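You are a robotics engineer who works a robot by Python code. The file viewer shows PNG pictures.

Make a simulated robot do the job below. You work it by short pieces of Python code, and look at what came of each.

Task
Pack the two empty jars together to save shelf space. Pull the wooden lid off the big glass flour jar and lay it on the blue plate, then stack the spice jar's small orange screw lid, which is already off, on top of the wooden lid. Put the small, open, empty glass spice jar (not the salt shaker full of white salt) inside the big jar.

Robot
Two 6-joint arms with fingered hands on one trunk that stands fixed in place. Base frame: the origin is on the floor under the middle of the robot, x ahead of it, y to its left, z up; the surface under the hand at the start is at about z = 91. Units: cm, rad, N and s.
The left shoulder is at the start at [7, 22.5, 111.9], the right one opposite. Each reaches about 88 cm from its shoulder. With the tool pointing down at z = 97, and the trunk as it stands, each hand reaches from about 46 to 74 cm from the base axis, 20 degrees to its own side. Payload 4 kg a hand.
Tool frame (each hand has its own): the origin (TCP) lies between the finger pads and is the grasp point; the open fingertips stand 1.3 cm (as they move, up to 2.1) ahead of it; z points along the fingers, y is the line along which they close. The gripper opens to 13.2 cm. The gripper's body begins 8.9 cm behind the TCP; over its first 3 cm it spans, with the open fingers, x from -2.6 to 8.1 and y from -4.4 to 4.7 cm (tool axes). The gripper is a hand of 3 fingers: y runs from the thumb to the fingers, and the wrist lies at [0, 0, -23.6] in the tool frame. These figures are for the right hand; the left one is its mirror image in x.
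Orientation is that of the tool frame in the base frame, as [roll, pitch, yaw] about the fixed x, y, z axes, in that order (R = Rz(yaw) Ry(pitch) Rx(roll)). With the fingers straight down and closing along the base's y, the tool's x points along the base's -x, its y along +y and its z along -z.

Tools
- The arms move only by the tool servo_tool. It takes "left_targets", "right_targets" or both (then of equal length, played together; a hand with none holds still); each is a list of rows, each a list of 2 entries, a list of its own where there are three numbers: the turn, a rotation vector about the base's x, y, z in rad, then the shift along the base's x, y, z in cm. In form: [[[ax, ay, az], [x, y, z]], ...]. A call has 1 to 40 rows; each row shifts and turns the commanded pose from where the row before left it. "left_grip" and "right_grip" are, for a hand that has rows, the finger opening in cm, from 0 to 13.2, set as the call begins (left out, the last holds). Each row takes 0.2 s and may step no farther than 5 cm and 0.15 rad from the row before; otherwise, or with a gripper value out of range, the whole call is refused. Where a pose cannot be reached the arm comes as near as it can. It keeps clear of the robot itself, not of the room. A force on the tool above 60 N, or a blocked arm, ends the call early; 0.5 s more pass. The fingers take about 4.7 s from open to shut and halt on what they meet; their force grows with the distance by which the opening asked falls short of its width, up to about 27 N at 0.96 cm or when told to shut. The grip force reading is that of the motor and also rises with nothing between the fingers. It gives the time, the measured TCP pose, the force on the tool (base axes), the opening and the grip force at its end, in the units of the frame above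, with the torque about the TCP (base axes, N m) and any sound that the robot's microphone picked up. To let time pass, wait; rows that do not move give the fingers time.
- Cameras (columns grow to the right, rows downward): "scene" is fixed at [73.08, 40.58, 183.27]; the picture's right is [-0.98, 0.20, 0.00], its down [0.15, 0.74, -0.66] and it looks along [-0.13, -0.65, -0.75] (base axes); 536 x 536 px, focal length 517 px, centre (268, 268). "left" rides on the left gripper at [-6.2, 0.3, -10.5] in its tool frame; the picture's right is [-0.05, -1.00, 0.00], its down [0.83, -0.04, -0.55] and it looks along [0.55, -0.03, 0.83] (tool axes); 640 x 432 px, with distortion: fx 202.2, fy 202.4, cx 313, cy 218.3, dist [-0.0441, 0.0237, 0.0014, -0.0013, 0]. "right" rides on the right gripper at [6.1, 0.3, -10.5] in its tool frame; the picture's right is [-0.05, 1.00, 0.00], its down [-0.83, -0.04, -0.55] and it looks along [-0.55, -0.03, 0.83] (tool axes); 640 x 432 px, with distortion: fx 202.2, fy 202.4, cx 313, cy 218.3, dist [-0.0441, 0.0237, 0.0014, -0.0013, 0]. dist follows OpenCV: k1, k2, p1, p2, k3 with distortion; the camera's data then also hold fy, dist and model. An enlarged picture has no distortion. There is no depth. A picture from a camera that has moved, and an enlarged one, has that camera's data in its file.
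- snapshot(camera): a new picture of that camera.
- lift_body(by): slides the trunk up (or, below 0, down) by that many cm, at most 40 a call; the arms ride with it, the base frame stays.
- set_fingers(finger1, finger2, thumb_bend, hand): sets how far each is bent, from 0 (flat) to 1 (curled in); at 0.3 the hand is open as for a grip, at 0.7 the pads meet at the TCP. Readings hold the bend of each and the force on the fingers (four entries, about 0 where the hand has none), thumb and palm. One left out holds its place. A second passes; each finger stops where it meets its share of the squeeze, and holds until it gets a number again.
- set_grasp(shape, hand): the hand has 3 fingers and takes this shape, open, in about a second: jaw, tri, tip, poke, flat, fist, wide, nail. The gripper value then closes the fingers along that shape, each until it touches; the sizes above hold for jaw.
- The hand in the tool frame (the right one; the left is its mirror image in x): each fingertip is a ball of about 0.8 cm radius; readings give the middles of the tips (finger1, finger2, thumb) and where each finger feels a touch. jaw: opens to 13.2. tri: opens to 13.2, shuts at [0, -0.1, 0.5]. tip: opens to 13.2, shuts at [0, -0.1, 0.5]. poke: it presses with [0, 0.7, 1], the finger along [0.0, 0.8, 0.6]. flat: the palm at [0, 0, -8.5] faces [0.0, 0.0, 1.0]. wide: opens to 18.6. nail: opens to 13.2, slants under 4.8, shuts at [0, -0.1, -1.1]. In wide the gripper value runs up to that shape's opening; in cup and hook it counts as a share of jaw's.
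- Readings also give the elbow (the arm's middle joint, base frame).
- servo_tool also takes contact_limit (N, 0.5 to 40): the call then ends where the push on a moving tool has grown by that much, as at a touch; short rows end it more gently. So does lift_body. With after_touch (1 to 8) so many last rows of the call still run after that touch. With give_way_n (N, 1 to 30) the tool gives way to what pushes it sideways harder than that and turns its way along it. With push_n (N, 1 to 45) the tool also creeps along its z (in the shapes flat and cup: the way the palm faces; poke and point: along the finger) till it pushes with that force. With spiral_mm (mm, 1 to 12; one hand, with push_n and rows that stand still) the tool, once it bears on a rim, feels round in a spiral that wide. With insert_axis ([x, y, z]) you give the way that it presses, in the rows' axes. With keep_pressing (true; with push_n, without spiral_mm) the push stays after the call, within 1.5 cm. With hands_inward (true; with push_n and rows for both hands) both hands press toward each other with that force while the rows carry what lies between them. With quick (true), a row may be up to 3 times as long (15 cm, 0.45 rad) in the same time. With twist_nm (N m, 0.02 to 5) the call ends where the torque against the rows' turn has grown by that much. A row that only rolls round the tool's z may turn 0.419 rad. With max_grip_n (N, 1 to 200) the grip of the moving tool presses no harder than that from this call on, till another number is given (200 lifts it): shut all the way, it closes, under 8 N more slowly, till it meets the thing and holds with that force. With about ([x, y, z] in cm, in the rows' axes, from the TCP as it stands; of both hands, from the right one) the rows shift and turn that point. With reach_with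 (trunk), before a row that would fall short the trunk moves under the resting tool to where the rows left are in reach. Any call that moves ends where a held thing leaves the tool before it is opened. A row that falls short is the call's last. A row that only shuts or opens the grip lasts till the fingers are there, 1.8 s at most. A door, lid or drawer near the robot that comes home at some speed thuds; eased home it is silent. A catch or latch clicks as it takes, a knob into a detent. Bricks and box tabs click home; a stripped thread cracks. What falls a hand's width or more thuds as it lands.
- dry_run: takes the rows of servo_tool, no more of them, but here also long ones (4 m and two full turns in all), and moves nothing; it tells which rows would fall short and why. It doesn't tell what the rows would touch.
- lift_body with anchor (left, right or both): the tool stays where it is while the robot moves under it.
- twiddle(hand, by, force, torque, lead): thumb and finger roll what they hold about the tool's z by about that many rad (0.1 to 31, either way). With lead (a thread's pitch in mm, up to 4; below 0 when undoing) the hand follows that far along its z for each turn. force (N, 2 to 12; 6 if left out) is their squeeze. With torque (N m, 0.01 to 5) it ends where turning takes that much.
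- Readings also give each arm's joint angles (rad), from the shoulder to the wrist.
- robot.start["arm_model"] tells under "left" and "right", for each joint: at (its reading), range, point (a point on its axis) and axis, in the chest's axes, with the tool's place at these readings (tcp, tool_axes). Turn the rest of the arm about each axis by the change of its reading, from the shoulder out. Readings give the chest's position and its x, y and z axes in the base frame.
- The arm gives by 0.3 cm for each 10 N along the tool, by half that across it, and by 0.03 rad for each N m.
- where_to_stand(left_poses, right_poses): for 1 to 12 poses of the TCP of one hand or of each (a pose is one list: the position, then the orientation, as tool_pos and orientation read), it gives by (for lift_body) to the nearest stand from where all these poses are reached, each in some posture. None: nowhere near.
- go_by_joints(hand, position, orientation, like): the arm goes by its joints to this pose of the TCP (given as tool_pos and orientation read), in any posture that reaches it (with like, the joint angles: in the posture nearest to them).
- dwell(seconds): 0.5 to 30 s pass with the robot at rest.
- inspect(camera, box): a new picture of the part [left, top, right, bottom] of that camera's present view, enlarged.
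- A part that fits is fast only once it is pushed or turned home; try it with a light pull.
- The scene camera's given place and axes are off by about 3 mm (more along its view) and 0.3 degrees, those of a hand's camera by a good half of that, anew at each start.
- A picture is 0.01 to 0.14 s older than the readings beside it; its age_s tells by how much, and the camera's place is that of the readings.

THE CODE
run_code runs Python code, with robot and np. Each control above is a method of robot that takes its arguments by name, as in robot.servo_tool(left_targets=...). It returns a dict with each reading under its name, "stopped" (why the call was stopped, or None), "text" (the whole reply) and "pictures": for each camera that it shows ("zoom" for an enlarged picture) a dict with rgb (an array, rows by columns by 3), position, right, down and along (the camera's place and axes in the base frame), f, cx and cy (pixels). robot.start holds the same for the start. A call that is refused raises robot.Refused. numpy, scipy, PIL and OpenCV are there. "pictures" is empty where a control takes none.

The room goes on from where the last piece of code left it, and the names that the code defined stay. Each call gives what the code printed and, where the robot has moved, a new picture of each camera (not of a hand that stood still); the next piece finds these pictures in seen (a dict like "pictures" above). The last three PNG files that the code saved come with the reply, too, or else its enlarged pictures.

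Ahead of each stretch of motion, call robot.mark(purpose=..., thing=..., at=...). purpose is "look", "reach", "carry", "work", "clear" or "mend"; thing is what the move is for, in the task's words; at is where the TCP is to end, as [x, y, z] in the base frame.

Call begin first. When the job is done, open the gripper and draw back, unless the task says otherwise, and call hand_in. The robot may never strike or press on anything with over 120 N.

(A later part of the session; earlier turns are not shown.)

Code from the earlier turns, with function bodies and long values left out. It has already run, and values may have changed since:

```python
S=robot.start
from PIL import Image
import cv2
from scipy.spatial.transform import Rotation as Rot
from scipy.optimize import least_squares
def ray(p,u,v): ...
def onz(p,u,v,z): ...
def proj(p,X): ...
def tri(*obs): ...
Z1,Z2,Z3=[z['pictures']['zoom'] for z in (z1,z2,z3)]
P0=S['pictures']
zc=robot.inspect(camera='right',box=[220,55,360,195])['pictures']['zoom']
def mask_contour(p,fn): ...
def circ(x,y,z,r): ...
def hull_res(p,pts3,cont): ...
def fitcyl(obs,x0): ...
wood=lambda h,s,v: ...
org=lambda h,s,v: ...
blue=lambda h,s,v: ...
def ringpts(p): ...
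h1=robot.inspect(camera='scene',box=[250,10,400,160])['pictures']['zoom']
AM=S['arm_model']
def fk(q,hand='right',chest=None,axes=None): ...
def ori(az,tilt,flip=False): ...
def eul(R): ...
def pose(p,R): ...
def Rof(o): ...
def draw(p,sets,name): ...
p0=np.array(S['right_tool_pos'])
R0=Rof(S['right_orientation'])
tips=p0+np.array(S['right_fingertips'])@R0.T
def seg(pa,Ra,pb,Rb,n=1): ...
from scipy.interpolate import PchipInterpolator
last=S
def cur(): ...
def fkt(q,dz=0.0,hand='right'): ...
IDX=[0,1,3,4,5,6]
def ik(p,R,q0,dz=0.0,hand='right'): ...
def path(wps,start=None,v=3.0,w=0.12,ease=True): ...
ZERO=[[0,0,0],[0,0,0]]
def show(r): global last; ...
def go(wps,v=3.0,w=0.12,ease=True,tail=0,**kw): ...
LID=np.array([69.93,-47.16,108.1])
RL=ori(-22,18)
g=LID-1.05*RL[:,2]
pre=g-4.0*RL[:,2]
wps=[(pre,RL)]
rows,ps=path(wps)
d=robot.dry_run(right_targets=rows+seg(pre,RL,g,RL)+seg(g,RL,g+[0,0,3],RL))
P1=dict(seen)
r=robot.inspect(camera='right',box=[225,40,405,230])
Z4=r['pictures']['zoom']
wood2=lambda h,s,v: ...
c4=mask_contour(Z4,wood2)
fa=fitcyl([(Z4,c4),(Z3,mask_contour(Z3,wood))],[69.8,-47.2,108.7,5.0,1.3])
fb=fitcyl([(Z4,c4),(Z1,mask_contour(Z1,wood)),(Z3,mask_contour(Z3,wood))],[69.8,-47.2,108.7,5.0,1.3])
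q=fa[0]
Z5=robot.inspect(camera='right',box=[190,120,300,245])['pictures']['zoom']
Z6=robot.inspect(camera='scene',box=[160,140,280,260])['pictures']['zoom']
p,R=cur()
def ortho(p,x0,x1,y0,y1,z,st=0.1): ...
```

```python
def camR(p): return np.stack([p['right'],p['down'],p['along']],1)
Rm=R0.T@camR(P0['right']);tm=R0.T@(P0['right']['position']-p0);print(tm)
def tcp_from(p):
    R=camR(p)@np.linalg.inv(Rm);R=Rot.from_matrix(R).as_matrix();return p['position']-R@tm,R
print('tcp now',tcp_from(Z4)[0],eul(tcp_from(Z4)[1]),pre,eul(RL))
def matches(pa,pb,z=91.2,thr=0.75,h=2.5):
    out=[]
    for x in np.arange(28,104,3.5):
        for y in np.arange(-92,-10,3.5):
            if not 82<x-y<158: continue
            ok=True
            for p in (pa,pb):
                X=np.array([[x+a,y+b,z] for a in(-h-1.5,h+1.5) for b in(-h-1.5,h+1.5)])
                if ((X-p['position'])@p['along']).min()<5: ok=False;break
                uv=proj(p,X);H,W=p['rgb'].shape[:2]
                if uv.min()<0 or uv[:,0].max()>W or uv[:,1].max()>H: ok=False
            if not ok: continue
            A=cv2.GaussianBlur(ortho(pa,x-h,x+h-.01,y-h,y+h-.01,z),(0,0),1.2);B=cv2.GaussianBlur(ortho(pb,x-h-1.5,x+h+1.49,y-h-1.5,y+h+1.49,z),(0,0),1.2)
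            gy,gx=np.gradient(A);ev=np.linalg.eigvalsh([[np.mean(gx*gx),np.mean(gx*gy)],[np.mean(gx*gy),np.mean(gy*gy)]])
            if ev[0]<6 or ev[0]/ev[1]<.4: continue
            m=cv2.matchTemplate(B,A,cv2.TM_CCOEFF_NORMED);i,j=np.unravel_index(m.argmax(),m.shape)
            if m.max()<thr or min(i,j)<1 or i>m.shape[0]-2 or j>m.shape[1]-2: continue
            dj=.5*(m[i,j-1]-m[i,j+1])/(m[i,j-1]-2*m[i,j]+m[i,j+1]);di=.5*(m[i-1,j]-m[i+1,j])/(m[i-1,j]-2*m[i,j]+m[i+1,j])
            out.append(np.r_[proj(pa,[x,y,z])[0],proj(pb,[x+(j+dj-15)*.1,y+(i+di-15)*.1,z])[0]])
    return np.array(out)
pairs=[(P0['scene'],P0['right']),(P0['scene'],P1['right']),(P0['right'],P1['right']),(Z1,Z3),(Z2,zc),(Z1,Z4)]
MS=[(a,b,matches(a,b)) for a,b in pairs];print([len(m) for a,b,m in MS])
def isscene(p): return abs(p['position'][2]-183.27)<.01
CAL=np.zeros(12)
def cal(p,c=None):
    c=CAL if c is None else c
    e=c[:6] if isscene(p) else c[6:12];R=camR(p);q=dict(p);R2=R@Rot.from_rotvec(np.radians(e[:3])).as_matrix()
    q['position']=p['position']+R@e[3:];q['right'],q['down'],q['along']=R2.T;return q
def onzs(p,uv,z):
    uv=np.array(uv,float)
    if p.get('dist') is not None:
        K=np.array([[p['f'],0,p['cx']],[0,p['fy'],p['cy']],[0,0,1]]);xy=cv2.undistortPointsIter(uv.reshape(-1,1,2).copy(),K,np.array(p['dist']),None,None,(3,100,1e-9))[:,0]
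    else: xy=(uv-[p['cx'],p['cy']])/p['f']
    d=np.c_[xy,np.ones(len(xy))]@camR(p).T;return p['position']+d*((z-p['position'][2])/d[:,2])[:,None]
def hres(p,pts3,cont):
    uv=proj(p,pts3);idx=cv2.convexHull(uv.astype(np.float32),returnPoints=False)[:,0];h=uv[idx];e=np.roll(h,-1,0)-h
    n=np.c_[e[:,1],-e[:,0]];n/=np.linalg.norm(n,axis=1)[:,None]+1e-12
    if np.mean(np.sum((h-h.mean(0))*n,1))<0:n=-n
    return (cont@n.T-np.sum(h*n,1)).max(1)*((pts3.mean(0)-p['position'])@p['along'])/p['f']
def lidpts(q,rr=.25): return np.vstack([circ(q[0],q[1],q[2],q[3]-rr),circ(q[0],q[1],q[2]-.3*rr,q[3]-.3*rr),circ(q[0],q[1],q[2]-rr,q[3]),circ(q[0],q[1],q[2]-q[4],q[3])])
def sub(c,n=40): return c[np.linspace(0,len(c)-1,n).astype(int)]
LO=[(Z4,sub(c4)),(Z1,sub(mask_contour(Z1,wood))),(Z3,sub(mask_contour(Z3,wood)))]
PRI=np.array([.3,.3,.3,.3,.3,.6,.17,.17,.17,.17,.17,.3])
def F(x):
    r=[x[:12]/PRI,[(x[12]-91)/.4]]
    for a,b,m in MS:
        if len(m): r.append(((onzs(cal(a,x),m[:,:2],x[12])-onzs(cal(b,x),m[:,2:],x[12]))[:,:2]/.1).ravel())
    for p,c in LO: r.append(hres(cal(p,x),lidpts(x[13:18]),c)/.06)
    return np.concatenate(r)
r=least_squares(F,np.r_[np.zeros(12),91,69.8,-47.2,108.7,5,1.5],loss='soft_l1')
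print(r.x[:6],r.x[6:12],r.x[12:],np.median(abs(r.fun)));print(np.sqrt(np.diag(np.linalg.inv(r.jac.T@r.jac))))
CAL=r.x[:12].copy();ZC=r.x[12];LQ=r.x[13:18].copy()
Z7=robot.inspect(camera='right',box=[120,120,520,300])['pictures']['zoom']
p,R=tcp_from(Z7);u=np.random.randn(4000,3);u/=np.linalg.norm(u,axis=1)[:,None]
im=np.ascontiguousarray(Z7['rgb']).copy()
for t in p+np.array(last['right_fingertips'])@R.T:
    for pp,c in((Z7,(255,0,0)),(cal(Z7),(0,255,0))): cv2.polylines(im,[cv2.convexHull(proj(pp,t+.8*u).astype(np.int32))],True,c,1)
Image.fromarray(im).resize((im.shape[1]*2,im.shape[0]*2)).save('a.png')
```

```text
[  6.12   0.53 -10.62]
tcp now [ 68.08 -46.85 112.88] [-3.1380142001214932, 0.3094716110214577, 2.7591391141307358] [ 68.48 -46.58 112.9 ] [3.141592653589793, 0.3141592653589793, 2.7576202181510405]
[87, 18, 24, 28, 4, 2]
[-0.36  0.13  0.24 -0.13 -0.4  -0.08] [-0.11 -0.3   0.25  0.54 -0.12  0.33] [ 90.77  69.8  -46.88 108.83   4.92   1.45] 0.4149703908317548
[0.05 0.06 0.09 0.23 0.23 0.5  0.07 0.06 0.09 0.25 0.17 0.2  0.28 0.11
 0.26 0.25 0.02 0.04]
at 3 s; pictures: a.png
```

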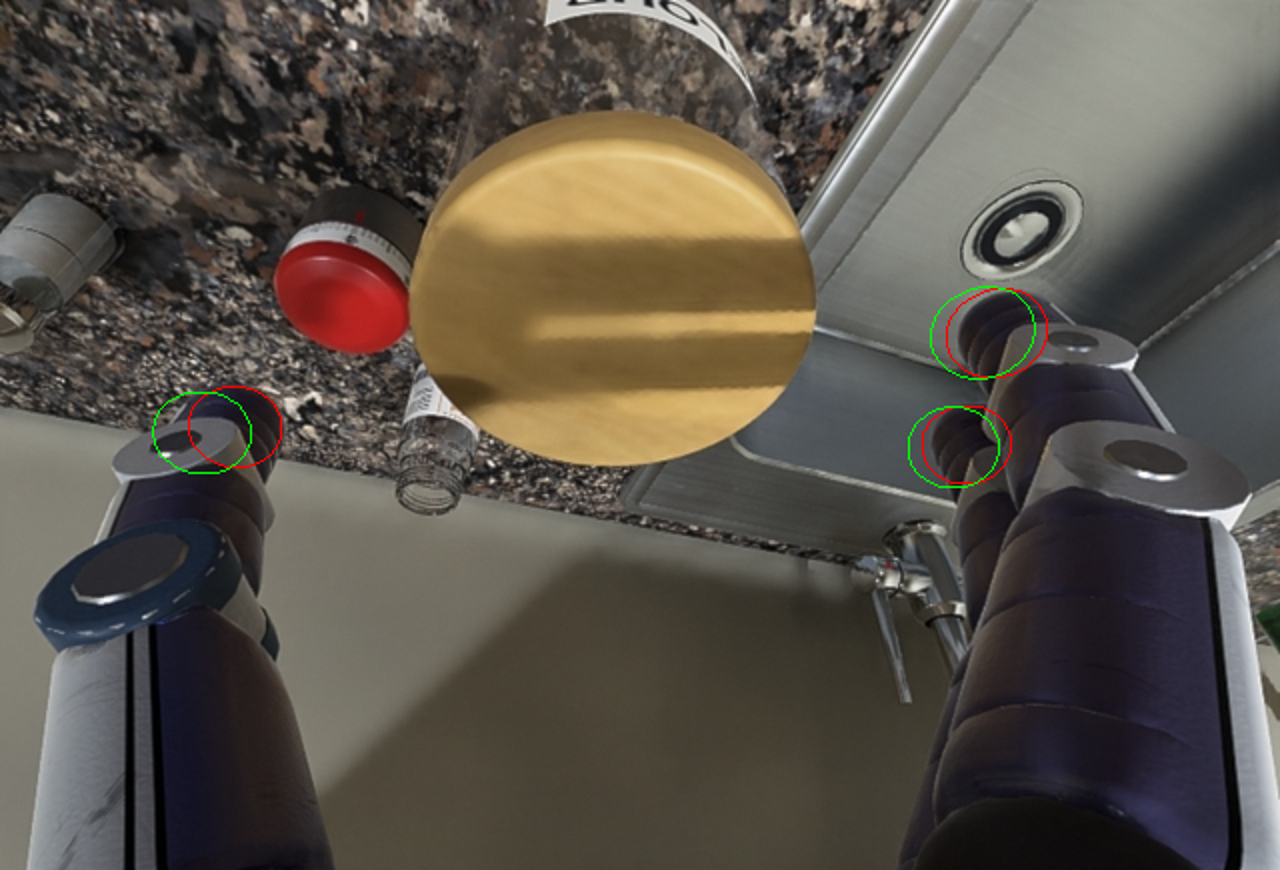

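```python
TM=np.array([6.1,0.4,-10.5])
RM=Rot.from_matrix(np.array([R0.T@camR(P0['right']),Rof(last['right_orientation']).T@camR(P1['right'])])).mean().as_matrix();print(RM.T.round(4).tolist())
def withpose(p,tp,tR):
    q=dict(p);q['position']=tp+tR@TM;q['right'],q['down'],q['along']=(tR@RM).T;return q
def tcp_from(p):
    R=Rot.from_matrix(camR(p)@RM.T).as_matrix();return p['position']-R@[6.1,.3,-10.5],R
print('start',p0,tcp_from(P0['right'])[0],fkt(S['right_joint angles'])[0])
print('now',cur()[0],tcp_from(Z4)[0],fkt(last['right_joint angles'])[0],pre)
def calx(p,x):
    if isscene(p): return cal(p,x)
    k=0 if p['position'][0]<45 else 1
    c=x[:12].copy();c[6:12]+=x[18+6*k:24+6*k];return cal(p,c)
PRI=np.array([.3,.3,.3,.3,.3,.6,.17,.17,.17,.1,.07,.12])
def F(x):
    r=[x[:12]/PRI,[(x[12]-91)/.3],x[18:30]/np.tile([.12,.12,.12,.12,.12,.12],2)]
    o=[]
    for a,b,m in MS:
        if len(m): o.append(((onzs(calx(a,x),m[:,:2],x[12])-onzs(calx(b,x),m[:,2:],x[12]))[:,:2]/.1).ravel())
    for p,c in LO: o.append(hres(calx(p,x),lidpts(x[13:18]),c)/.06)
    o=np.concatenate(o);o=np.sign(o)*np.sqrt(2*(np.sqrt(1+o*o)-1))
    return np.concatenate(r+[o])
r=least_squares(F,np.r_[np.zeros(12),91,69.8,-47.2,108.7,5,1.5,np.zeros(12)])
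print(r.x[:6],r.x[6:12],r.x[12:18],r.x[18:],np.median(abs(r.fun)));print(np.sqrt(np.diag(np.linalg.inv(r.jac.T@r.jac)))[12:18])
CAL=r.x[:12].copy();ZC=r.x[12];LQ=r.x[13:18].copy();XB=r.x.copy()
c=calx(Z4,r.x);lt=TM+RM@(camR(c).T@(LQ[:3]-c['position']));print('lid top in tool',lt,'rel base',RL@lt, 'in cmd frame',pre+RL@lt)
```

```text
[[-0.0506, 0.9987, -0.0004], [-0.8313, -0.0424, -0.5542], [-0.5535, -0.0277, 0.8324]]
start [ 45.28 -46.52 123.22] [ 45.28 -46.29 123.35] [ 45.25 -46.34 123.28]
now [ 68.27 -46.46 113.03] [ 68.13 -46.61 113.  ] [ 68.26 -46.46 113.09] [ 68.48 -46.58 112.9 ]
[-0.31 -0.02  0.1   0.26 -0.73  0.1 ] [-0.12 -0.12  0.05  0.08 -0.01  0.09] [ 90.98  69.67 -47.17 109.02   4.93   1.43] [ 0.   -0.08  0.01  0.02 -0.08  0.03 -0.06  0.02  0.01  0.1   0.05  0.07] 0.3746171316252042
[0.17 0.14 0.13 0.13 0.02 0.04]
lid top in tool [-0.18  0.02  4.2 ] rel base [ 1.37 -0.53 -3.94] in cmd frame [ 69.85 -47.1  108.97]
at 3 s; pictures: none, as the robot has not moved
```

```python
CMD=(pre.copy(),RL.copy())
def go(wps,v=3.0,w=0.12,ease=True,tail=0,**kw):
    global CMD
    rows,_=path(wps,start=CMD,v=v,w=w,ease=ease);rows+= [ZERO]*tail
    assert len(rows)<=40,len(rows)
    r=show(robot.servo_tool(right_targets=rows,**kw))
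    CMD=(np.array(wps[-1][0],float),wps[-1][1]) if not r['stopped'] else cur()
    print('   cmd',CMD[0],np.round(eul(CMD[1]),3).tolist())
    return r
def grip(o,n=1,**kw): return show(robot.servo_tool(right_targets=[ZERO]*n,right_grip=o,**kw))
g=pre+[1.07,-0.41,-3.68]
go([(g,RL)],v=1.5,right_grip=11.8)
grip(0,2,max_grip_n=20)
Z6=robot.inspect(camera='scene',box=[155,150,265,260])['pictures']['zoom']
Z7=robot.inspect(camera='right',box=[170,100,470,300])['pictures']['zoom']
p,R=cur();print(p+np.array(last['right_fingertips'])@R.T)
```

```text
{'stopped': None, 'time': 5.2, 'right_tool_pos': [69.42, -46.88, 109.2], 'right_orientation': [-3.138, 0.311, 2.76], 'right_contact_force': [-1.4, 0.2, 0.1], 'right_torque': [-0.03, 0.0, 0.01], 'right_finger_gap': 11.71, 'right_grasp_force': 0.0, 'right_bend': [0.34, 0.34, 0.35], 'right_finger forces': [0.0, 0.0, 0.0, 0.1, 0.1, 0.0], 'right_fingertips': [[1.21, 6.69, 0.54], [-1.2, 6.7, 0.52], [0.03, -6.8, 0.44]], 'right_joint angles': [2.379, 0.396, 0.0, 0.81, -0.318, -1.204, -1.449]}
   ["right joints allow a turn about the tool's z of: [4.363, -1.396]", 'trunk travel left (down, up): [-65.2, 18.8]', 'chest position: [2.09, 0.02, 111.92]']
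   cmd [ 69.55 -46.99 109.22] [3.142, 0.314, 2.758]
{'stopped': None, 'time': 7.1, 'right_tool_pos': [69.42, -46.84, 109.25], 'right_orientation': [-3.138, 0.311, 2.76], 'right_contact_force': [0.5, 1.7, 0.8], 'right_mean force': [-0.03, 0.49, 0.03], 'right_torque': [0.01, 0.01, 0.01], 'right_finger_gap': 9.0, 'right_grasp_force': 19.8, 'right_bend': [0.44, 0.43, 0.42], 'right_finger forces': [10.0, 10.1, 0.0, 0.0, 19.1, 0.0], 'right_fingertips': [[1.2, 5.24, 0.56], [-1.17, 5.31, 0.43], [-0.05, -5.57, 0.37]], 'right_touch': [[1.04, 4.62, 0.61], [-1.02, 4.74, 0.64], [-0.14, -5.1, 0.54]], 'right_joint angles': [2.381, 0.396, 0.0, 0.812, -0.318, -1.204, -1.449]}
   ["right joints allow a turn about the tool's z of: [4.363, -1.396]", 'trunk travel left (down, up): [-65.2, 18.8]', 'chest position: [2.09, 0.04, 111.92]']
[[ 70.47 -41.62 108.33]
 [ 72.56 -42.38 109.18]
 [ 67.49 -52.07 108.93]]
at 7 s; pictures: scene, right, 062_zoom.png, 063_zoom.png
```

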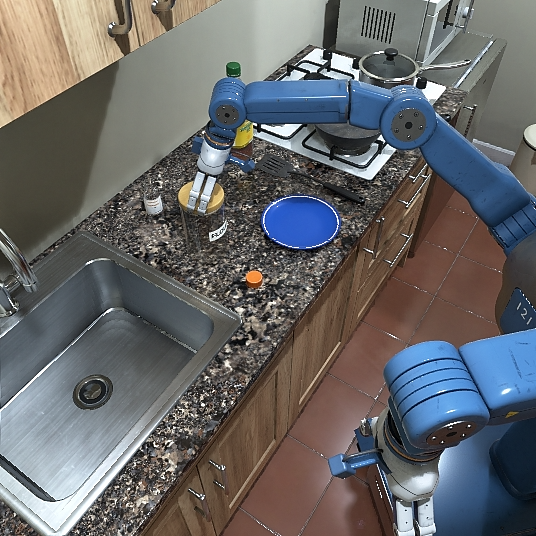

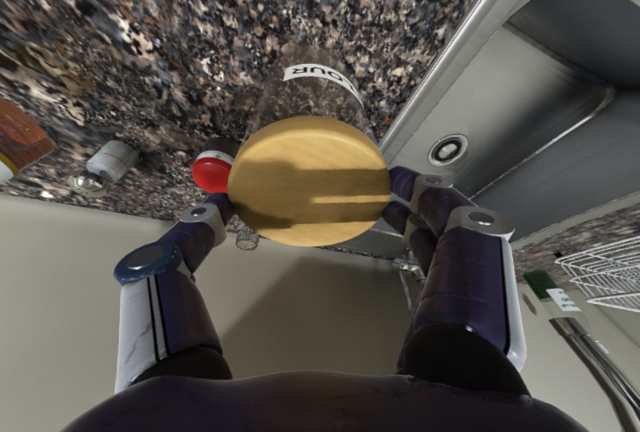

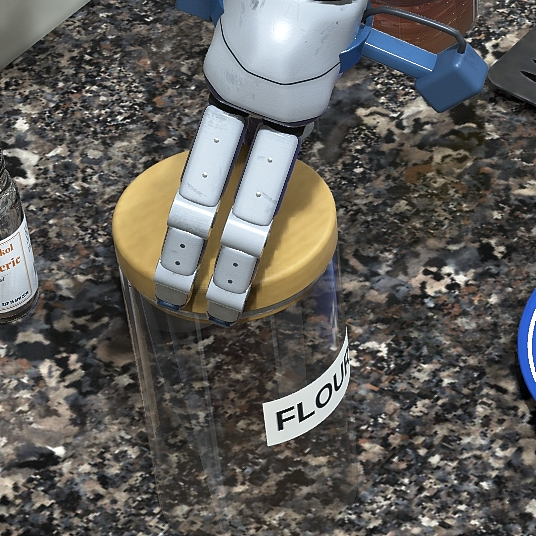

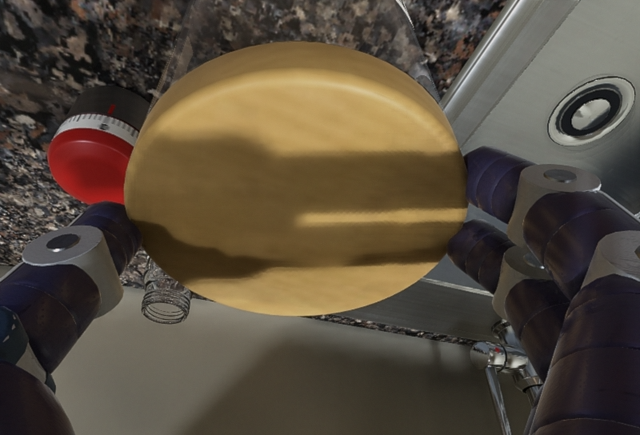

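```python
g=g+[0,0,-0.45]
robot.mark(purpose='mend',thing='wooden lid',at=[float(x) for x in g])
grip(10.2,1)
go([(g,RL)],v=0.5,ease=False)
grip(0,3,max_grip_n=20)
p,R=cur();print(p+np.array(last['right_fingertips'])@R.T)
robot.mark(purpose='work',thing='wooden lid',at=[float(x) for x in g+[0,0,2.5]])
go([(g+[0,0,0.8],RL)],v=0.2,ease=False,tail=3)
Z6=robot.inspect(camera='scene',box=[155,155,265,265])['pictures']['zoom']
Z7=robot.inspect(camera='right',box=[170,30,470,270])['pictures']['zoom']
```

```text
{'stopped': None, 'time': 8.2, 'right_tool_pos': [69.42, -46.89, 109.22], 'right_orientation': [-3.138, 0.311, 2.76], 'right_contact_force': [-0.2, 0.5, -0.1], 'right_mean force': [-0.09, 0.39, -0.05], 'right_torque': [0.01, 0.0, 0.0], 'right_finger_gap': 10.2, 'right_grasp_force': 0.1, 'right_bend': [0.39, 0.39, 0.39], 'right_finger forces': [0.1, 0.0, 0.1, 0.1, 0.1, 0.0], 'right_fingertips': [[1.21, 5.91, 0.51], [-1.2, 5.95, 0.46], [-0.06, -6.06, 0.38]], 'right_joint angles': [2.379, 0.396, 0.0, 0.81, -0.318, -1.204, -1.449]}
   ["right joints allow a turn about the tool's z of: [4.363, -1.396]", 'trunk travel left (down, up): [-65.2, 18.8]', 'chest position: [2.09, 0.02, 111.92]']
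{'stopped': None, 'time': 8.7, 'right_tool_pos': [69.37, -46.92, 108.72], 'right_orientation': [-3.14, 0.311, 2.76], 'right_contact_force': [0.1, -0.6, 0.6], 'right_torque': [0.01, -0.02, -0.03], 'right_finger_gap': 10.24, 'right_grasp_force': 0.1, 'right_bend': [0.39, 0.39, 0.39], 'right_finger forces': [0.1, 0.0, 0.0, 0.0, 0.0, 0.1], 'right_fingertips': [[1.21, 5.91, 0.51], [-1.2, 5.95, 0.46], [0.06, -6.01, 0.41]], 'right_joint angles': [2.388, 0.4, 0.0, 0.838, -0.325, -1.185, -1.443]}
   ["right joints allow a turn about the tool's z of: [4.363, -1.396]", 'trunk travel left (down, up): [-65.2, 18.8]', 'chest position: [2.1, 0.02, 111.92]']
   cmd [ 69.55 -46.99 108.77] [3.142, 0.314, 2.758]
{'stopped': None, 'time': 10.3, 'right_tool_pos': [69.39, -46.97, 108.76], 'right_orientation': [-3.138, 0.311, 2.76], 'right_contact_force': [-0.6, 1.1, 0.7], 'right_mean force': [-0.23, 0.38, 0.31], 'right_torque': [0.02, -0.01, -0.03], 'right_finger_gap': 8.97, 'right_grasp_force': 20.0, 'right_bend': [0.44, 0.43, 0.43], 'right_finger forces': [9.8, 10.0, 0.0, 0.0, 18.8, 0.0], 'right_fingertips': [[1.23, 5.2, 0.5], [-1.21, 5.32, 0.59], [-0.04, -5.54, 0.41]], 'right_touch': [[1.12, 4.61, 0.59], [-1.13, 4.83, 0.58], [-0.12, -5.05, 0.49]], 'right_joint angles': [2.382, 0.398, 0.0, 0.827, -0.323, -1.19, -1.445]}
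   ["right joints allow a turn about the tool's z of: [4.363, -1.396]", 'trunk travel left (down, up): [-65.2, 18.8]', 'chest position: [2.08, 0.03, 111.92]']
[[ 70.39 -41.77 107.89]
 [ 72.61 -42.53 108.55]
 [ 67.47 -52.17 108.4 ]]
{'stopped': None, 'time': 12.0, 'right_tool_pos': [69.4, -46.84, 109.67], 'right_orientation': [-3.138, 0.311, 2.76], 'right_contact_force': [-0.7, 1.3, -1.2], 'right_mean force': [-0.3, 0.09, -0.86], 'right_torque': [0.01, 0.01, -0.01], 'right_finger_gap': 8.91, 'right_grasp_force': 19.9, 'right_bend': [0.44, 0.43, 0.43], 'right_finger forces': [9.8, 9.7, 0.0, 0.0, 19.0, 0.0], 'right_fingertips': [[1.23, 5.2, 0.5], [-1.21, 5.32, 0.59], [-0.04, -5.54, 0.41]], 'right_touch': [[1.07, 4.54, 0.61], [-1.1, 4.84, 0.58], [-0.07, -5.02, 0.57]], 'right_joint angles': [2.384, 0.394, 0.0, 0.805, -0.318, -1.215, -1.45]}
   ["right joints allow a turn about the tool's z of: [4.363, -1.396]", 'trunk travel left (down, up): [-65.2, 18.8]', 'chest position: [2.11, 0.01, 111.92]', 'heard: pop']
   cmd [ 69.55 -46.99 109.57] [3.142, 0.314, 2.758]
at 12 s; pictures: scene, right, 069_zoom.png, 070_zoom.png
```

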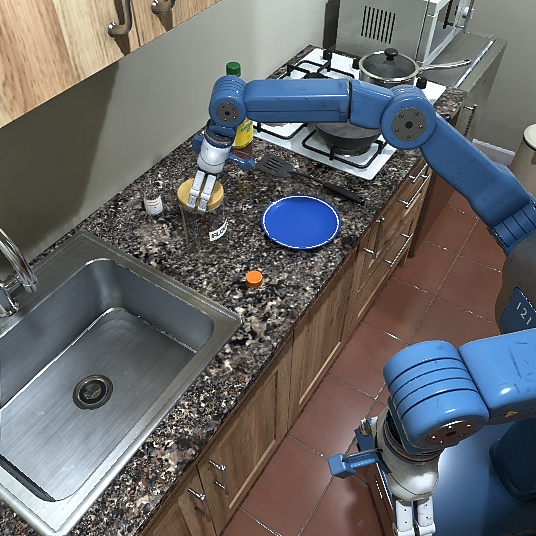

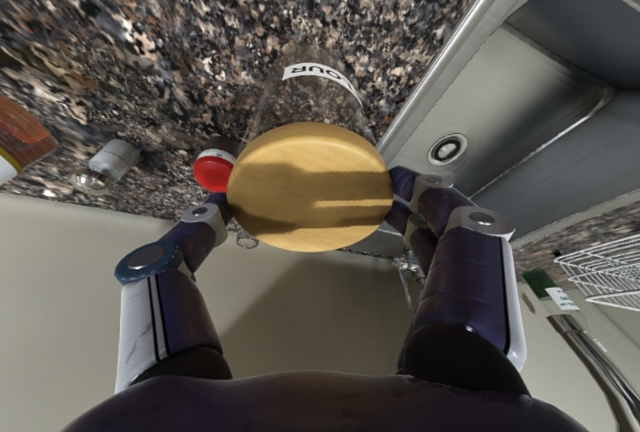

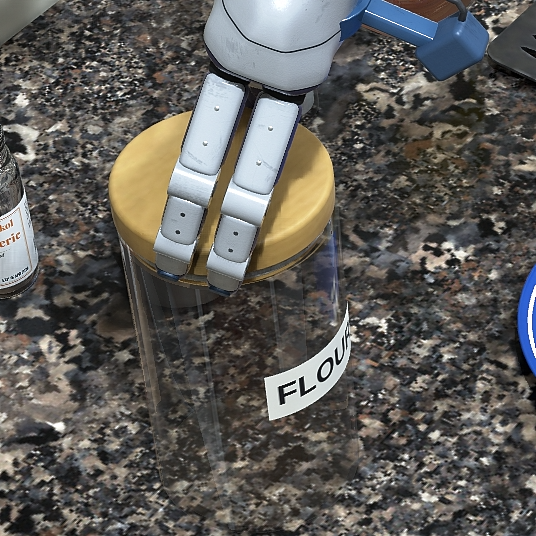

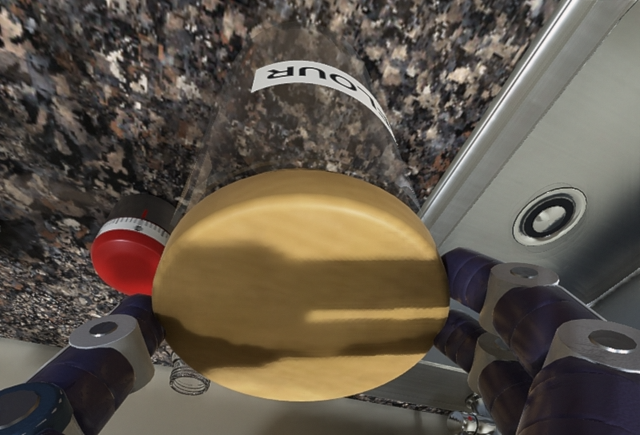

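```python
obs=[(calx(Z2,XB),sub(ringpts(Z2),80)),(calx(zc,XB),sub(ringpts(zc),80))]
PQ=least_squares(lambda q:np.concatenate([hres(p,circ(*q),c) for p,c in obs]),[45,-51,92,10],loss='soft_l1',f_scale=0.05).x;print('plate',PQ)
RP=ori(-45,18);off=Rot.from_euler('z',-23,degrees=True).apply([0.25,-0.15,0])
pl=np.array([PQ[0],PQ[1],95.6])-off
wps=[(g+[0,0,2.4],RL),(g+[-1.2,0,3.6],RL),(g+[-11,-1.5,3.0],ori(-31,18)),(pl+[3,0.5,6.5],ori(-43,18)),(pl,RP)]
rows,ps=path(wps,start=CMD);d=robot.dry_run(right_targets=rows);print(len(rows),d['text'])
if 'every row' in d['text']:
    robot.mark(purpose='carry',thing='wooden lid',at=[float(pl[0]),float(pl[1]),93.8])
    go(wps,v=2.5)
    Z8=robot.inspect(camera='scene',box=[240,150,360,270])['pictures']['zoom']
    Z9=robot.inspect(camera='scene',box=[160,175,250,265])['pictures']['zoom']
```

```text
plate [ 45.61 -50.79  92.95   9.95]
15 right hand would fall short: row 10, 11, 12, 13 (row 10: joint 1 at its end (1 is at the shoulder); short by 1.9 cm and 0.017 rad; the last pose is in reach with the trunk moved by 15.0 cm; with reach_with the robot looks for a place from which the rows are in reach)
right fingertips at the last pose, as now bent (base frame): [[48.2, -46.0, 94.8], [49.9, -47.6, 95.6], [41.3, -54.5, 95.3]]
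at 12 s; pictures: scene
```

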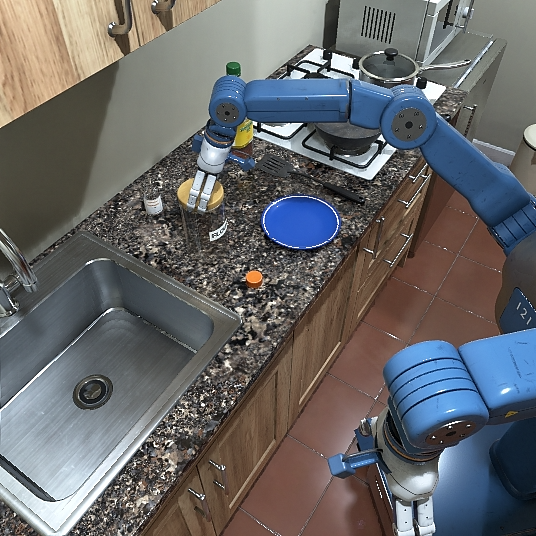

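```python
q0=last['right_joint angles']
for dz in (0,4,8):
    print('dz',dz)
    for az in (-22,-45,-70,-90):
        print(' plate',az,[ (ik(pl+[0,0,h],ori(az,18),q0,dz)[0][0].round(2)) for h in (-2,0,4,8)],ik(pl+[3,.5,6.5],ori(az,18),q0,dz))
    qs=[2.0,.5,0,.7,-.5,-.5,1.7]
    for az in (-24,-18):
        for t in (56,59,62,66):
            print(' spice',az,t,ik(np.array([81.2,-63.6,98.3]),ori(az,t,True),qs,dz))
for dz in (4,8,12,16):
    for t in (8,12,16):
        print('ins',dz,t,[ik(np.array(p),ori(-22,t,True),[2.2,.4,0,.8,-.3,-1.2,1.7],dz)[0][3].round(2) for p in ([69.7,-47.15,118.5],[70.7,-47.55,101])])
```

```text
dz 0
 plate -22 [np.float64(2.97), np.float64(2.97), np.float64(2.97), np.float64(2.97)] (array([ 2.97,  0.89,  0.  ,  1.68, -1.06, -1.17, -1.04]), 3.6743291162281912)
 plate -45 [np.float64(2.97), np.float64(2.97), np.float64(2.97), np.float64(2.97)] (array([ 2.97,  0.84,  0.  ,  1.75, -1.15, -1.18, -0.54]), 2.5029143470799986)
 plate -70 [np.float64(2.97), np.float64(2.97), np.float64(2.97), np.float64(2.97)] (array([ 2.97,  0.81,  0.  ,  1.78, -1.18, -1.22, -0.07]), 0.6621234783941599)
 plate -90 [np.float64(2.9), np.float64(2.94), np.float64(2.97), np.float64(2.97)] (array([ 2.91,  0.74,  0.  ,  1.73, -1.1 , -1.25,  0.23]), 2.2277083307400875e-13)
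 spice -24 56 (array([ 1.87,  0.57,  0.  ,  0.49,  0.07, -0.35,  1.31]), 5.294110259099299e-11)
 spice -24 59 (array([ 1.92,  0.58,  0.  ,  0.6 ,  0.1 , -0.23,  1.25]), 4.64731357749301e-14)
 spice -24 62 (array([ 1.95,  0.59,  0.  ,  0.68,  0.25, -0.13,  1.09]), 6.536000110291525e-14)
 spice -24 66 (array([ 1.96,  0.6 ,  0.  ,  0.76, -1.43,  0.05,  2.75]), 2.6493838341171316e-14)
 spice -18 56 (array([ 1.82,  0.59,  0.  ,  0.39,  0.34, -0.45,  1.  ]), 1.6621675727442935e-14)
 spice -18 59 (array([ 1.88,  0.61,  0.  ,  0.54,  0.46, -0.33,  0.84]), 3.567935440795085e-14)
 spice -18 62 (array([ 1.92,  0.62,  0.  ,  0.62,  0.7 , -0.24,  0.59]), 4.929928133205501e-10)
 spice -18 66 (array([ 1.94,  0.63,  0.  ,  0.71,  1.26, -0.18,  0.01]), 8.622397866880527e-11)
dz 4
 plate -22 [np.float64(2.97), np.float64(2.97), np.float64(2.97), np.float64(2.97)] (array([ 2.97,  0.99,  0.  ,  1.77, -1.22, -1.13, -0.94]), 3.111715573062381)
 plate -45 [np.float64(2.97), np.float64(2.97), np.float64(2.97), np.float64(2.97)] (array([ 2.97,  0.95,  0.  ,  1.84, -1.31, -1.15, -0.43]), 1.824790117926351)
 plate -70 [np.float64(2.97), np.float64(2.97), np.float64(2.97), np.float64(2.97)] (array([ 2.96,  0.92,  0.  ,  1.86, -1.32, -1.19,  0.02]), 2.238878010340975e-12)
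 plate -90 [np.float64(2.81), np.float64(2.86), np.float64(2.94), np.float64(2.97)] (array([ 2.85,  0.79,  0.  ,  1.78, -1.18, -1.19,  0.3 ]), 4.959667187185493e-10)
 spice -24 56 (array([ 1.79,  0.57,  0.  ,  0.48,  0.18, -0.3 ,  1.23]), 7.339439319845427e-14)
 spice -24 59 (array([ 1.83,  0.58,  0.  ,  0.58,  0.3 , -0.18,  1.09]), 1.6451979974355298e-14)
 spice -24 62 (array([ 1.85,  0.58,  0.  ,  0.65,  0.71, -0.09,  0.66]), 3.3049952372698417e-12)
 spice -24 66 (array([ 1.86,  0.59,  0.  ,  0.72, -0.96,  0.1 ,  2.33]), 4.103173185714706e-12)
 spice -18 56 (array([ 1.73,  0.59,  0.  ,  0.37,  0.47, -0.41,  0.92]), 1.7171727550336312e-13)
 spice -18 59 (array([ 1.79,  0.6 ,  0.  ,  0.51,  0.65, -0.3 ,  0.7 ]), 6.178959066580121e-14)
 spice -18 62 (array([ 1.82,  0.61,  0.  ,  0.59,  0.97, -0.23,  0.36]), 1.8790390454760486e-12)
 spice -18 66 (array([ 1.84,  0.62,  0.  ,  0.67, -1.58,  0.21,  2.9 ]), 6.25951779439723e-14)
dz 8
 plate -22 [np.float64(2.97), np.float64(2.97), np.float64(2.97), np.float64(2.97)] (array([ 2.97,  1.12,  0.  ,  1.84, -1.39, -1.11, -0.85]), 2.4595755370524146)
 plate -45 [np.float64(2.97), np.float64(2.97), np.float64(2.97), np.float64(2.97)] (array([ 2.97,  1.09,  0.  ,  1.9 , -1.48, -1.15, -0.35]), 1.0798251057200172)
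 plate -70 [np.float64(2.86), np.float64(2.94), np.float64(2.97), np.float64(2.97)] (array([ 2.89,  0.97,  0.  ,  1.89, -1.41, -1.14,  0.09]), 5.183140345639775e-10)
 plate -90 [np.float64(2.69), np.float64(2.75), np.float64(2.86), np.float64(2.95)] (array([ 2.78,  0.82,  0.  ,  1.81, -1.25, -1.12,  0.36]), 2.1235772562513904e-14)
 spice -24 56 (array([ 1.67,  0.56,  0.  ,  0.39,  0.32, -0.29,  1.15]), 1.3652234378256837e-11)
 spice -24 59 (array([ 1.72,  0.57,  0.  ,  0.51,  0.54, -0.17,  0.9 ]), 5.0035175437239124e-14)
 spice -24 62 (array([ 1.76,  0.57,  0.  ,  0.63, -1.58,  0.09,  3.  ]), 0.31596536982186574)
 spice -24 66 (array([ 1.75,  0.58,  0.  ,  0.65, -0.87,  0.14,  2.3 ]), 2.8747761790775154e-11)
 spice -18 56 (array([ 1.55,  0.58,  0.  ,  0.2 ,  0.57, -0.44,  0.91]), 0.05540379377359036)
 spice -18 59 (array([ 1.66,  0.59,  0.  ,  0.42,  0.81, -0.3 ,  0.6 ]), 6.051282822361095e-13)
 spice -18 62 (array([ 1.74,  0.61,  0.  ,  0.61, -1.64,  0.21,  3.  ]), 0.6428307868086348)
 spice -18 66 (array([ 1.71,  0.61,  0.  ,  0.58, -1.43,  0.24,  2.81]), 9.57412691578932e-13)
ins 4 8 [np.float64(0.2), np.float64(0.45)]
ins 4 12 [np.float64(0.2), np.float64(0.71)]
ins 4 16 [np.float64(0.34), np.float64(0.88)]
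ins 8 8 [np.float64(0.2), np.float64(0.55)]
ins 8 12 [np.float64(0.3), np.float64(0.77)]
ins 8 16 [np.float64(0.65), np.float64(0.92)]
ins 12 8 [np.float64(0.2), np.float64(0.59)]
ins 12 12 [np.float64(0.61), np.float64(0.79)]
ins 12 16 [np.float64(0.81), np.float64(0.94)]
ins 16 8 [np.float64(0.51), np.float64(0.58)]
ins 16 12 [np.float64(0.75), np.float64(0.79)]
ins 16 16 [np.float64(0.91), np.float64(0.93)]
at 12 s; pictures: none, as the robot has not moved
```

```python
RP=ori(-110,18);off=Rot.from_euler('z',-88,degrees=True).apply([0.25,-0.15,0])
pl=np.array([PQ[0],PQ[1],95.8])-off
wps=[(g+[0,0,2.4],RL),(g+[-1.2,0,3.6],RL),(g+[-11,-1.5,3.0],ori(-58,18)),(pl+[3,0.5,6.5],ori(-102,18)),(pl,RP)]
rows,ps=path(wps,start=CMD,v=2.5);d=robot.dry_run(right_targets=rows+seg(pl,RP,pl-[0,0,2.5],RP));print(len(rows),d['text'])
if 'every row' in d['text']:
    robot.mark(purpose='carry',thing='wooden lid',at=[float(pl[0]),float(pl[1]),93.8])
    r=go(wps,v=2.5)
    if not r['stopped']:
        go([(pl-[0,0,2.8],RP)],v=0.25,ease=False,contact_limit=2.0)
    Z8=robot.inspect(camera='scene',box=[240,150,360,270])['pictures']['zoom']
    Z9=robot.inspect(camera='scene',box=[160,175,250,265])['pictures']['zoom']
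```

```text
20 every row is in reach
right fingertips at the last pose, as now bent (base frame): [[50.8, -51.2, 92.5], [50.1, -53.4, 93.2], [40.2, -48.6, 93.0]]
{'stopped': None, 'time': 16.4, 'right_tool_pos': [45.34, -50.21, 95.94], 'right_orientation': [-3.135, 0.316, 1.226], 'right_contact_force': [0.0, -0.1, 0.0], 'right_torque': [0.01, -0.03, 0.01], 'right_finger_gap': 8.91, 'right_grasp_force': 19.9, 'right_bend': [0.44, 0.43, 0.43], 'right_finger forces': [9.6, 9.5, 0.0, 0.0, 18.9, 0.0], 'right_fingertips': [[1.23, 5.2, 0.5], [-1.21, 5.32, 0.59], [-0.04, -5.54, 0.41]], 'right_touch': [[1.11, 4.67, 0.63], [-1.13, 4.76, 0.46], [-0.08, -5.06, 0.46]], 'right_joint angles': [2.831, 0.836, 0.0, 1.792, -1.189, -1.278, 0.635]}
   ["right joints allow a turn about the tool's z of: [2.269, -3.491]", 'trunk travel left (down, up): [-65.2, 18.8]', 'chest position: [2.1, 0.02, 111.92]']
   cmd [ 45.75 -50.53  95.8 ] [3.142, 0.314, 1.222]
{'stopped': "stopped in row 10 (right hand): the force on the tool changed by as much as was asked; the commanded pose now lies on the row's line, as far along as the tool got", 'time': 18.9, 'right_tool_pos': [45.52, -50.31, 94.19], 'right_orientation': [-3.133, 0.316, 1.229], 'right_contact_force': [-0.3, 0.0, 1.3], 'right_torque': [0.0, -0.01, -0.02], 'right_finger_gap': 8.89, 'right_grasp_force': 20.0, 'right_bend': [0.44, 0.43, 0.43], 'right_finger forces': [9.8, 9.6, 0.0, 0.0, 19.3, 0.0], 'right_fingertips': [[1.23, 5.2, 0.5], [-1.21, 5.32, 0.59], [-0.04, -5.54, 0.41]], 'right_touch': [[1.16, 4.56, 0.62], [-1.09, 4.76, 0.54], [-0.12, -5.01, 0.52]], 'right_joint angles': [2.791, 0.848, 0.0, 1.798, -1.213, -1.243, 0.654]}
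   ["right joints allow a turn about the tool's z of: [2.269, -3.491]", 'trunk travel left (down, up): [-65.2, 18.8]', 'chest position: [2.06, 0.03, 111.92]', "stopped in row 10 (right hand): the force on the tool changed by as much as was asked; the commanded pose now lies on the row's line, as far along as the tool got"]
   cmd [ 45.52 -50.31  94.19] [-3.133, 0.316, 1.229]
at 19 s; pictures: scene, right, 077_zoom.png, 078_zoom.png
```

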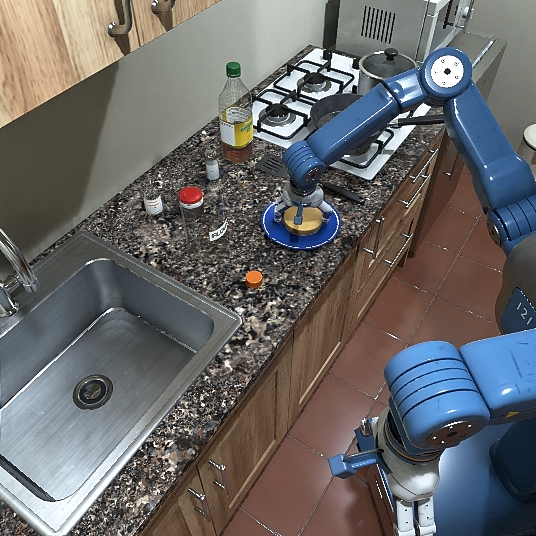

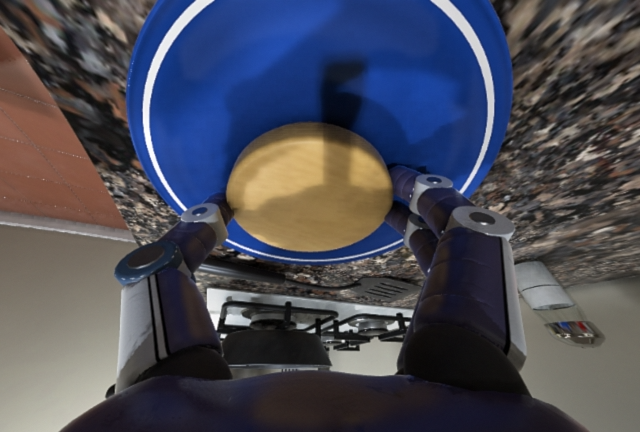

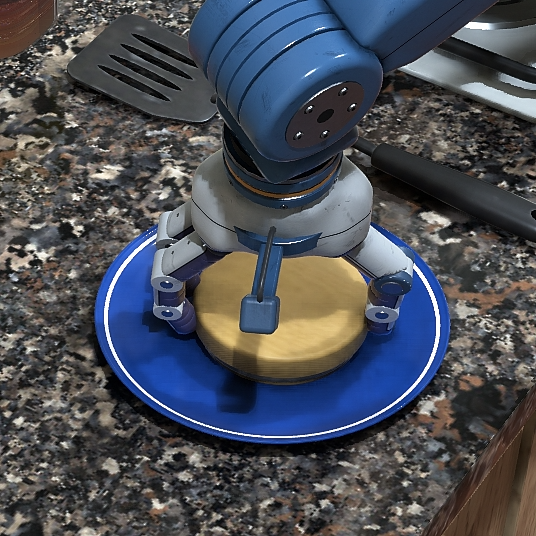

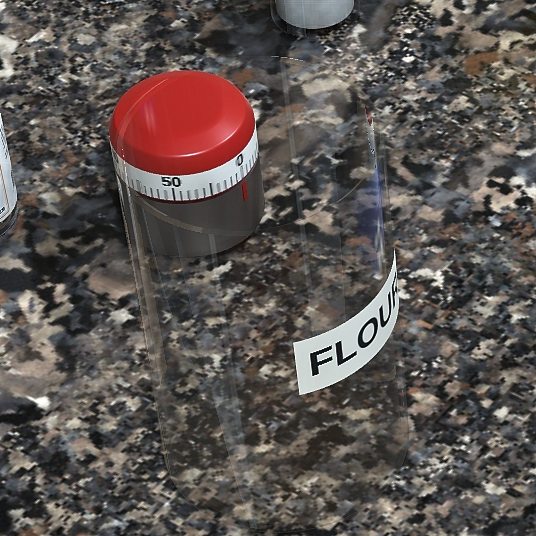

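```python
P2=dict(seen);p2,R2=cur()
za_=robot.inspect(camera='right',box=[100,170,260,330])['pictures']['zoom']
zb_=robot.inspect(camera='right',box=[380,140,540,300])['pictures']['zoom']
for n,a,b in (('thK',(137,262),(390,285)),('thD',(200,212),(381,315)),('f1K',(480,218),(168,285)),('f1D',(436,180),(168,313))):
    X,e=tri((withpose(P2['right'],p2,R2),*a),(cal(Z8),*b));print(n,R2.T@(X-p2),e)
def tool_on_x(p,u,v,x):
    o,d=ray(withpose(p,np.zeros(3),np.eye(3)),u,v);return o+d*(x-o[0])/d[0]
for x in (0.9,1.05,1.2):
    print(x,[tool_on_x(P2['right'],*a,x+b) for a,b in (((137,262),0),((200,212),-.1),((480,218),1.2),((436,180),1.1))])
    print(x,'open',[tool_on_x(P1['right'],*a,x+b) for a,b in (((158,252),0),((173,212),-.1),((478,217),1.2),((455,180),1.1))])
zr=robot.inspect(camera='scene',box=[172,176,232,226])['pictures']['zoom']
im=Image.fromarray(zr['rgb']);im.resize((im.width*2,im.height*2),Image.LANCZOS).save('a.png')
Image.fromarray(za_['rgb']).save('b.png');Image.fromarray(zb_['rgb']).save('c.png')
```

```text
thK [ 1.13 -6.25 -5.35] [0.02, 0.02]
thD [ 0.78 -5.95 -1.33] [0.05, 0.05]
f1K [ 2.33  5.54 -5.27] [0.03, 0.03]
f1D [ 2.4   5.63 -2.3 ] [0.01, 0.01]
0.9 [array([ 0.9 , -6.53, -5.14]), array([ 0.8 , -5.87, -1.46]), array([ 2.1 ,  5.9 , -4.89]), array([ 2.  ,  6.18, -1.43])]
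0.9 open [array([ 0.9 , -6.06, -4.62]), array([ 0.8 , -7.45, -1.32]), array([ 2.1 ,  5.87, -4.83]), array([ 2.  ,  7.06, -1.51])]
1.05 [array([ 1.05, -6.33, -5.29]), array([ 0.95, -5.7 , -1.71]), array([ 2.25,  5.69, -5.1 ]), array([ 2.15,  5.97, -1.76])]
1.05 open [array([ 1.05, -5.87, -4.79]), array([ 0.95, -7.23, -1.58]), array([ 2.25,  5.67, -5.04]), array([ 2.15,  6.82, -1.84])]
1.2 [array([ 1.2 , -6.13, -5.45]), array([ 1.1 , -5.52, -1.97]), array([ 2.4 ,  5.48, -5.31]), array([ 2.3 ,  5.76, -2.09])]
1.2 open [array([ 1.2 , -5.68, -4.96]), array([ 1.1 , -7.  , -1.84]), array([ 2.4 ,  5.46, -5.25]), array([ 2.3 ,  6.57, -2.17])]
at 19 s; pictures: a.png, b.png, c.png
```

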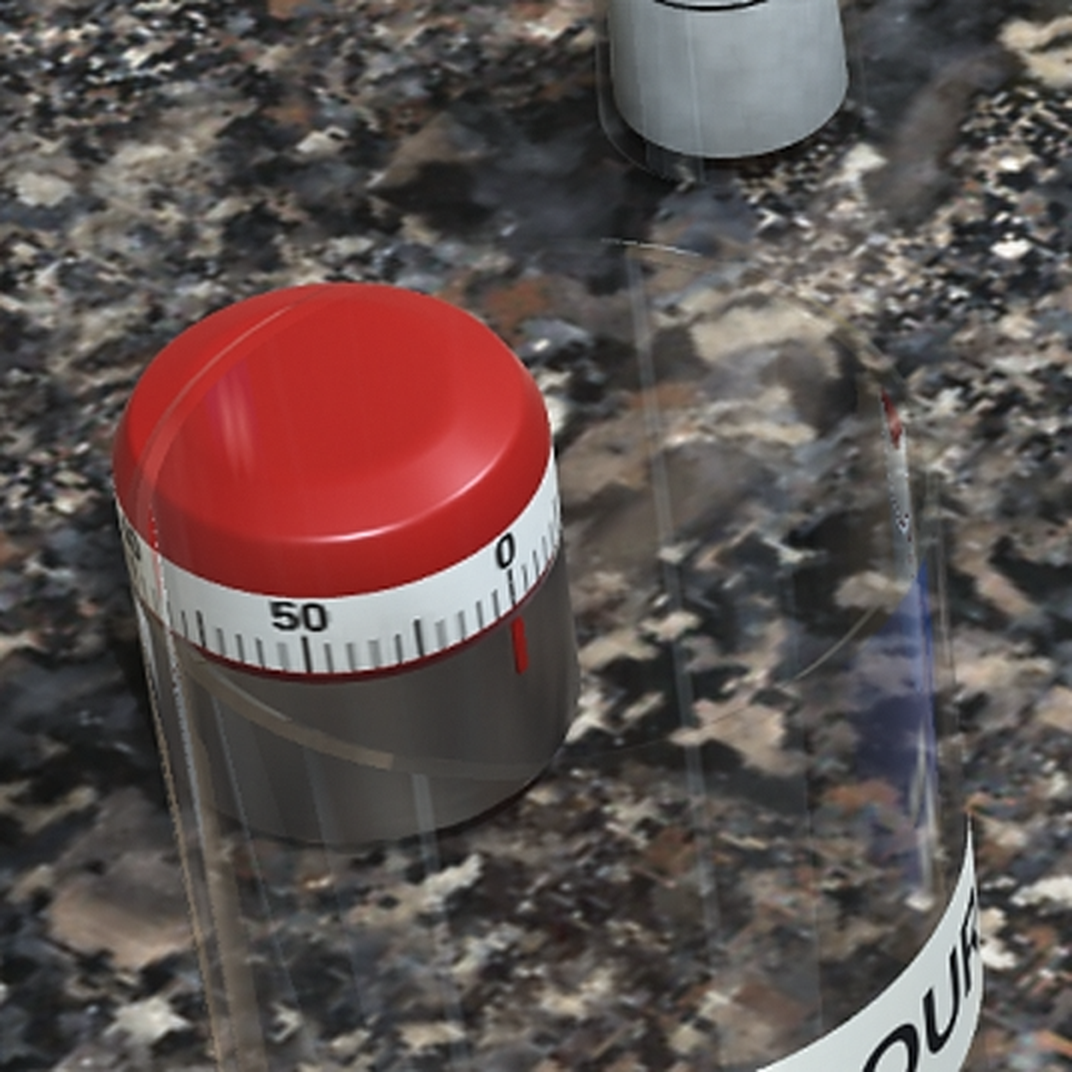

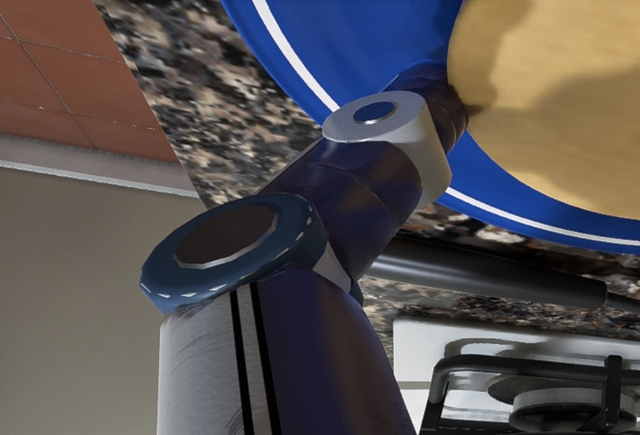

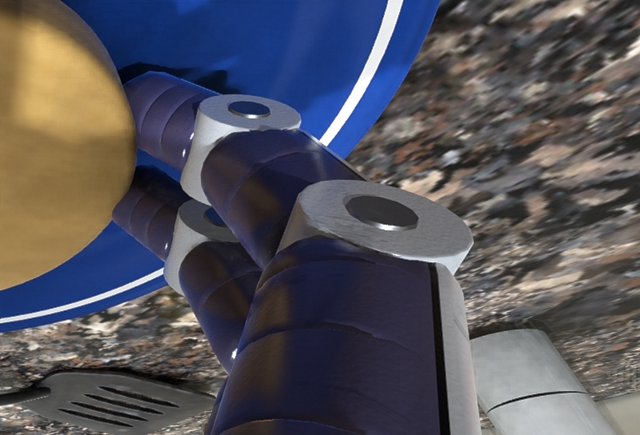

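```python
def fitc(X):
    r=least_squares(lambda q:np.hypot(X[:,0]-q[0],X[:,1]-q[1])-q[2],[*X.mean(0)[:2],4]);return r.x,np.abs(r.fun).max()
zrc=cal(zr)
Xo=onzs(zrc,np.array([(136,500),(160,425),(220,350),(290,303),(240,718),(300,746),(390,770),(480,779),(610,239),(700,254)])/2,107.5)
Xi=onzs(zrc,np.array([(152,495),(175,425),(230,356),(300,308),(240,697),(300,727),(390,755),(480,766),(800,675),(870,615)])/2,107.5)
print(fitc(Xo),fitc(Xi))
OQ=least_squares(lambda q:np.concatenate([hres(calx(p,XB),lidpts(q,.15),sub(mask_contour(p,org))) for p in (Z2,Z3)]),[60.6,-35.1,92.8,1.7,1.6],loss='soft_l1',f_scale=.05).x;print('orange',OQ)
p,R=CMD
robot.mark(purpose='clear',thing='wooden lid',at=[float(x) for x in p+[0,0,3]])
grip(10.8,1)
go([(p+[0.2,0.2,3],R)],v=1.5,ease=False)
RO=ori(-115,0);og=np.array([OQ[0],OQ[1],92.6])
wps=[(p+[6,6,5.5],ori(-112,10)),(og+[0,0,4.0],RO)]
rows,ps=path(wps,start=CMD);d=robot.dry_run(right_targets=rows+seg(og+[0,0,4],RO,og,RO));print(d['text'])
if 'every row' in d['text']:
    robot.mark(purpose='reach',thing='orange screw lid',at=[float(x) for x in og])
    go(wps,right_grip=6.0)
    Z10=robot.inspect(camera='scene',box=[200,170,340,310])['pictures']['zoom']
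    Z11=robot.inspect(camera='right',box=[220,100,420,260])['pictures']['zoom']
```

```text
(array([ 69.55, -47.19,   5.  ]), np.float64(0.09140786164228487)) (array([ 69.56, -47.25,   4.79]), np.float64(0.08511141134117484))
orange [ 60.53 -35.16  92.92   1.65   1.23]
{'stopped': None, 'time': 20.1, 'right_tool_pos': [45.47, -50.41, 94.07], 'right_orientation': [-3.133, 0.316, 1.229], 'right_contact_force': [-0.6, 0.4, -0.4], 'right_mean force': [-0.13, -0.11, 0.46], 'right_torque': [-0.03, 0.02, -0.02], 'right_finger_gap': 10.86, 'right_grasp_force': 0.0, 'right_bend': [0.37, 0.37, 0.37], 'right_finger forces': [0.1, 0.0, 0.0, 0.0, 0.0, 0.0], 'right_fingertips': [[1.23, 6.21, 0.5], [-1.22, 6.24, 0.51], [-0.03, -6.42, 0.43]], 'right_joint angles': [2.796, 0.855, 0.0, 1.803, -1.22, -1.246, 0.658]}
   ["right joints allow a turn about the tool's z of: [2.269, -3.491]", 'trunk travel left (down, up): [-65.2, 18.8]', 'chest position: [2.08, 0.02, 111.92]']
{'stopped': None, 'time': 21.1, 'right_tool_pos': [45.71, -50.18, 97.07], 'right_orientation': [-3.137, 0.316, 1.223], 'right_contact_force': [0.7, -0.1, -0.1], 'right_torque': [0.0, 0.01, 0.02], 'right_finger_gap': 10.9, 'right_grasp_force': 0.1, 'right_bend': [0.37, 0.37, 0.37], 'right_finger forces': [0.0, 0.1, 0.0, 0.0, 0.1, 0.0], 'right_fingertips': [[1.23, 6.21, 0.5], [-1.22, 6.24, 0.51], [-0.03, -6.42, 0.43]], 'right_joint angles': [2.838, 0.812, 0.0, 1.777, -1.159, -1.286, 0.62]}
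   ["right joints allow a turn about the tool's z of: [2.443, -3.491]", 'trunk travel left (down, up): [-65.2, 18.8]', 'chest position: [2.08, 0.02, 111.92]']
   cmd [ 45.72 -50.11  97.19] [-3.133, 0.316, 1.229]
every row is in reach
right fingertips at the last pose, as now bent (base frame): [[66.7, -36.8, 92.0], [65.7, -39.0, 92.0], [54.8, -32.5, 92.0]]
{'stopped': None, 'time': 23.6, 'right_tool_pos': [60.51, -35.37, 96.49], 'right_orientation': [3.141, 0.0, 1.131], 'right_contact_force': [0.1, 0.3, 0.6], 'right_torque': [0.0, 0.02, 0.0], 'right_finger_gap': 5.99, 'right_grasp_force': 0.1, 'right_bend': [0.52, 0.52, 0.52], 'right_finger forces': [0.1, 0.0, 0.0, 0.0, 0.1, 0.0], 'right_fingertips': [[1.17, 3.79, 0.56], [-1.22, 3.83, 0.57], [-0.02, -3.88, 0.36]], 'right_joint angles': [2.452, 0.312, 0.0, 1.36, -0.271, -1.065, 0.367]}
   ["right joints allow a turn about the tool's z of: [2.618, -3.316]", 'trunk travel left (down, up): [-65.2, 18.8]', 'chest position: [2.1, 0.02, 111.92]']
   cmd [ 60.53 -35.16  96.6 ] [3.142, 0.0, 1.134]
at 24 s; pictures: scene, right, 087_zoom.png, 088_zoom.png
```

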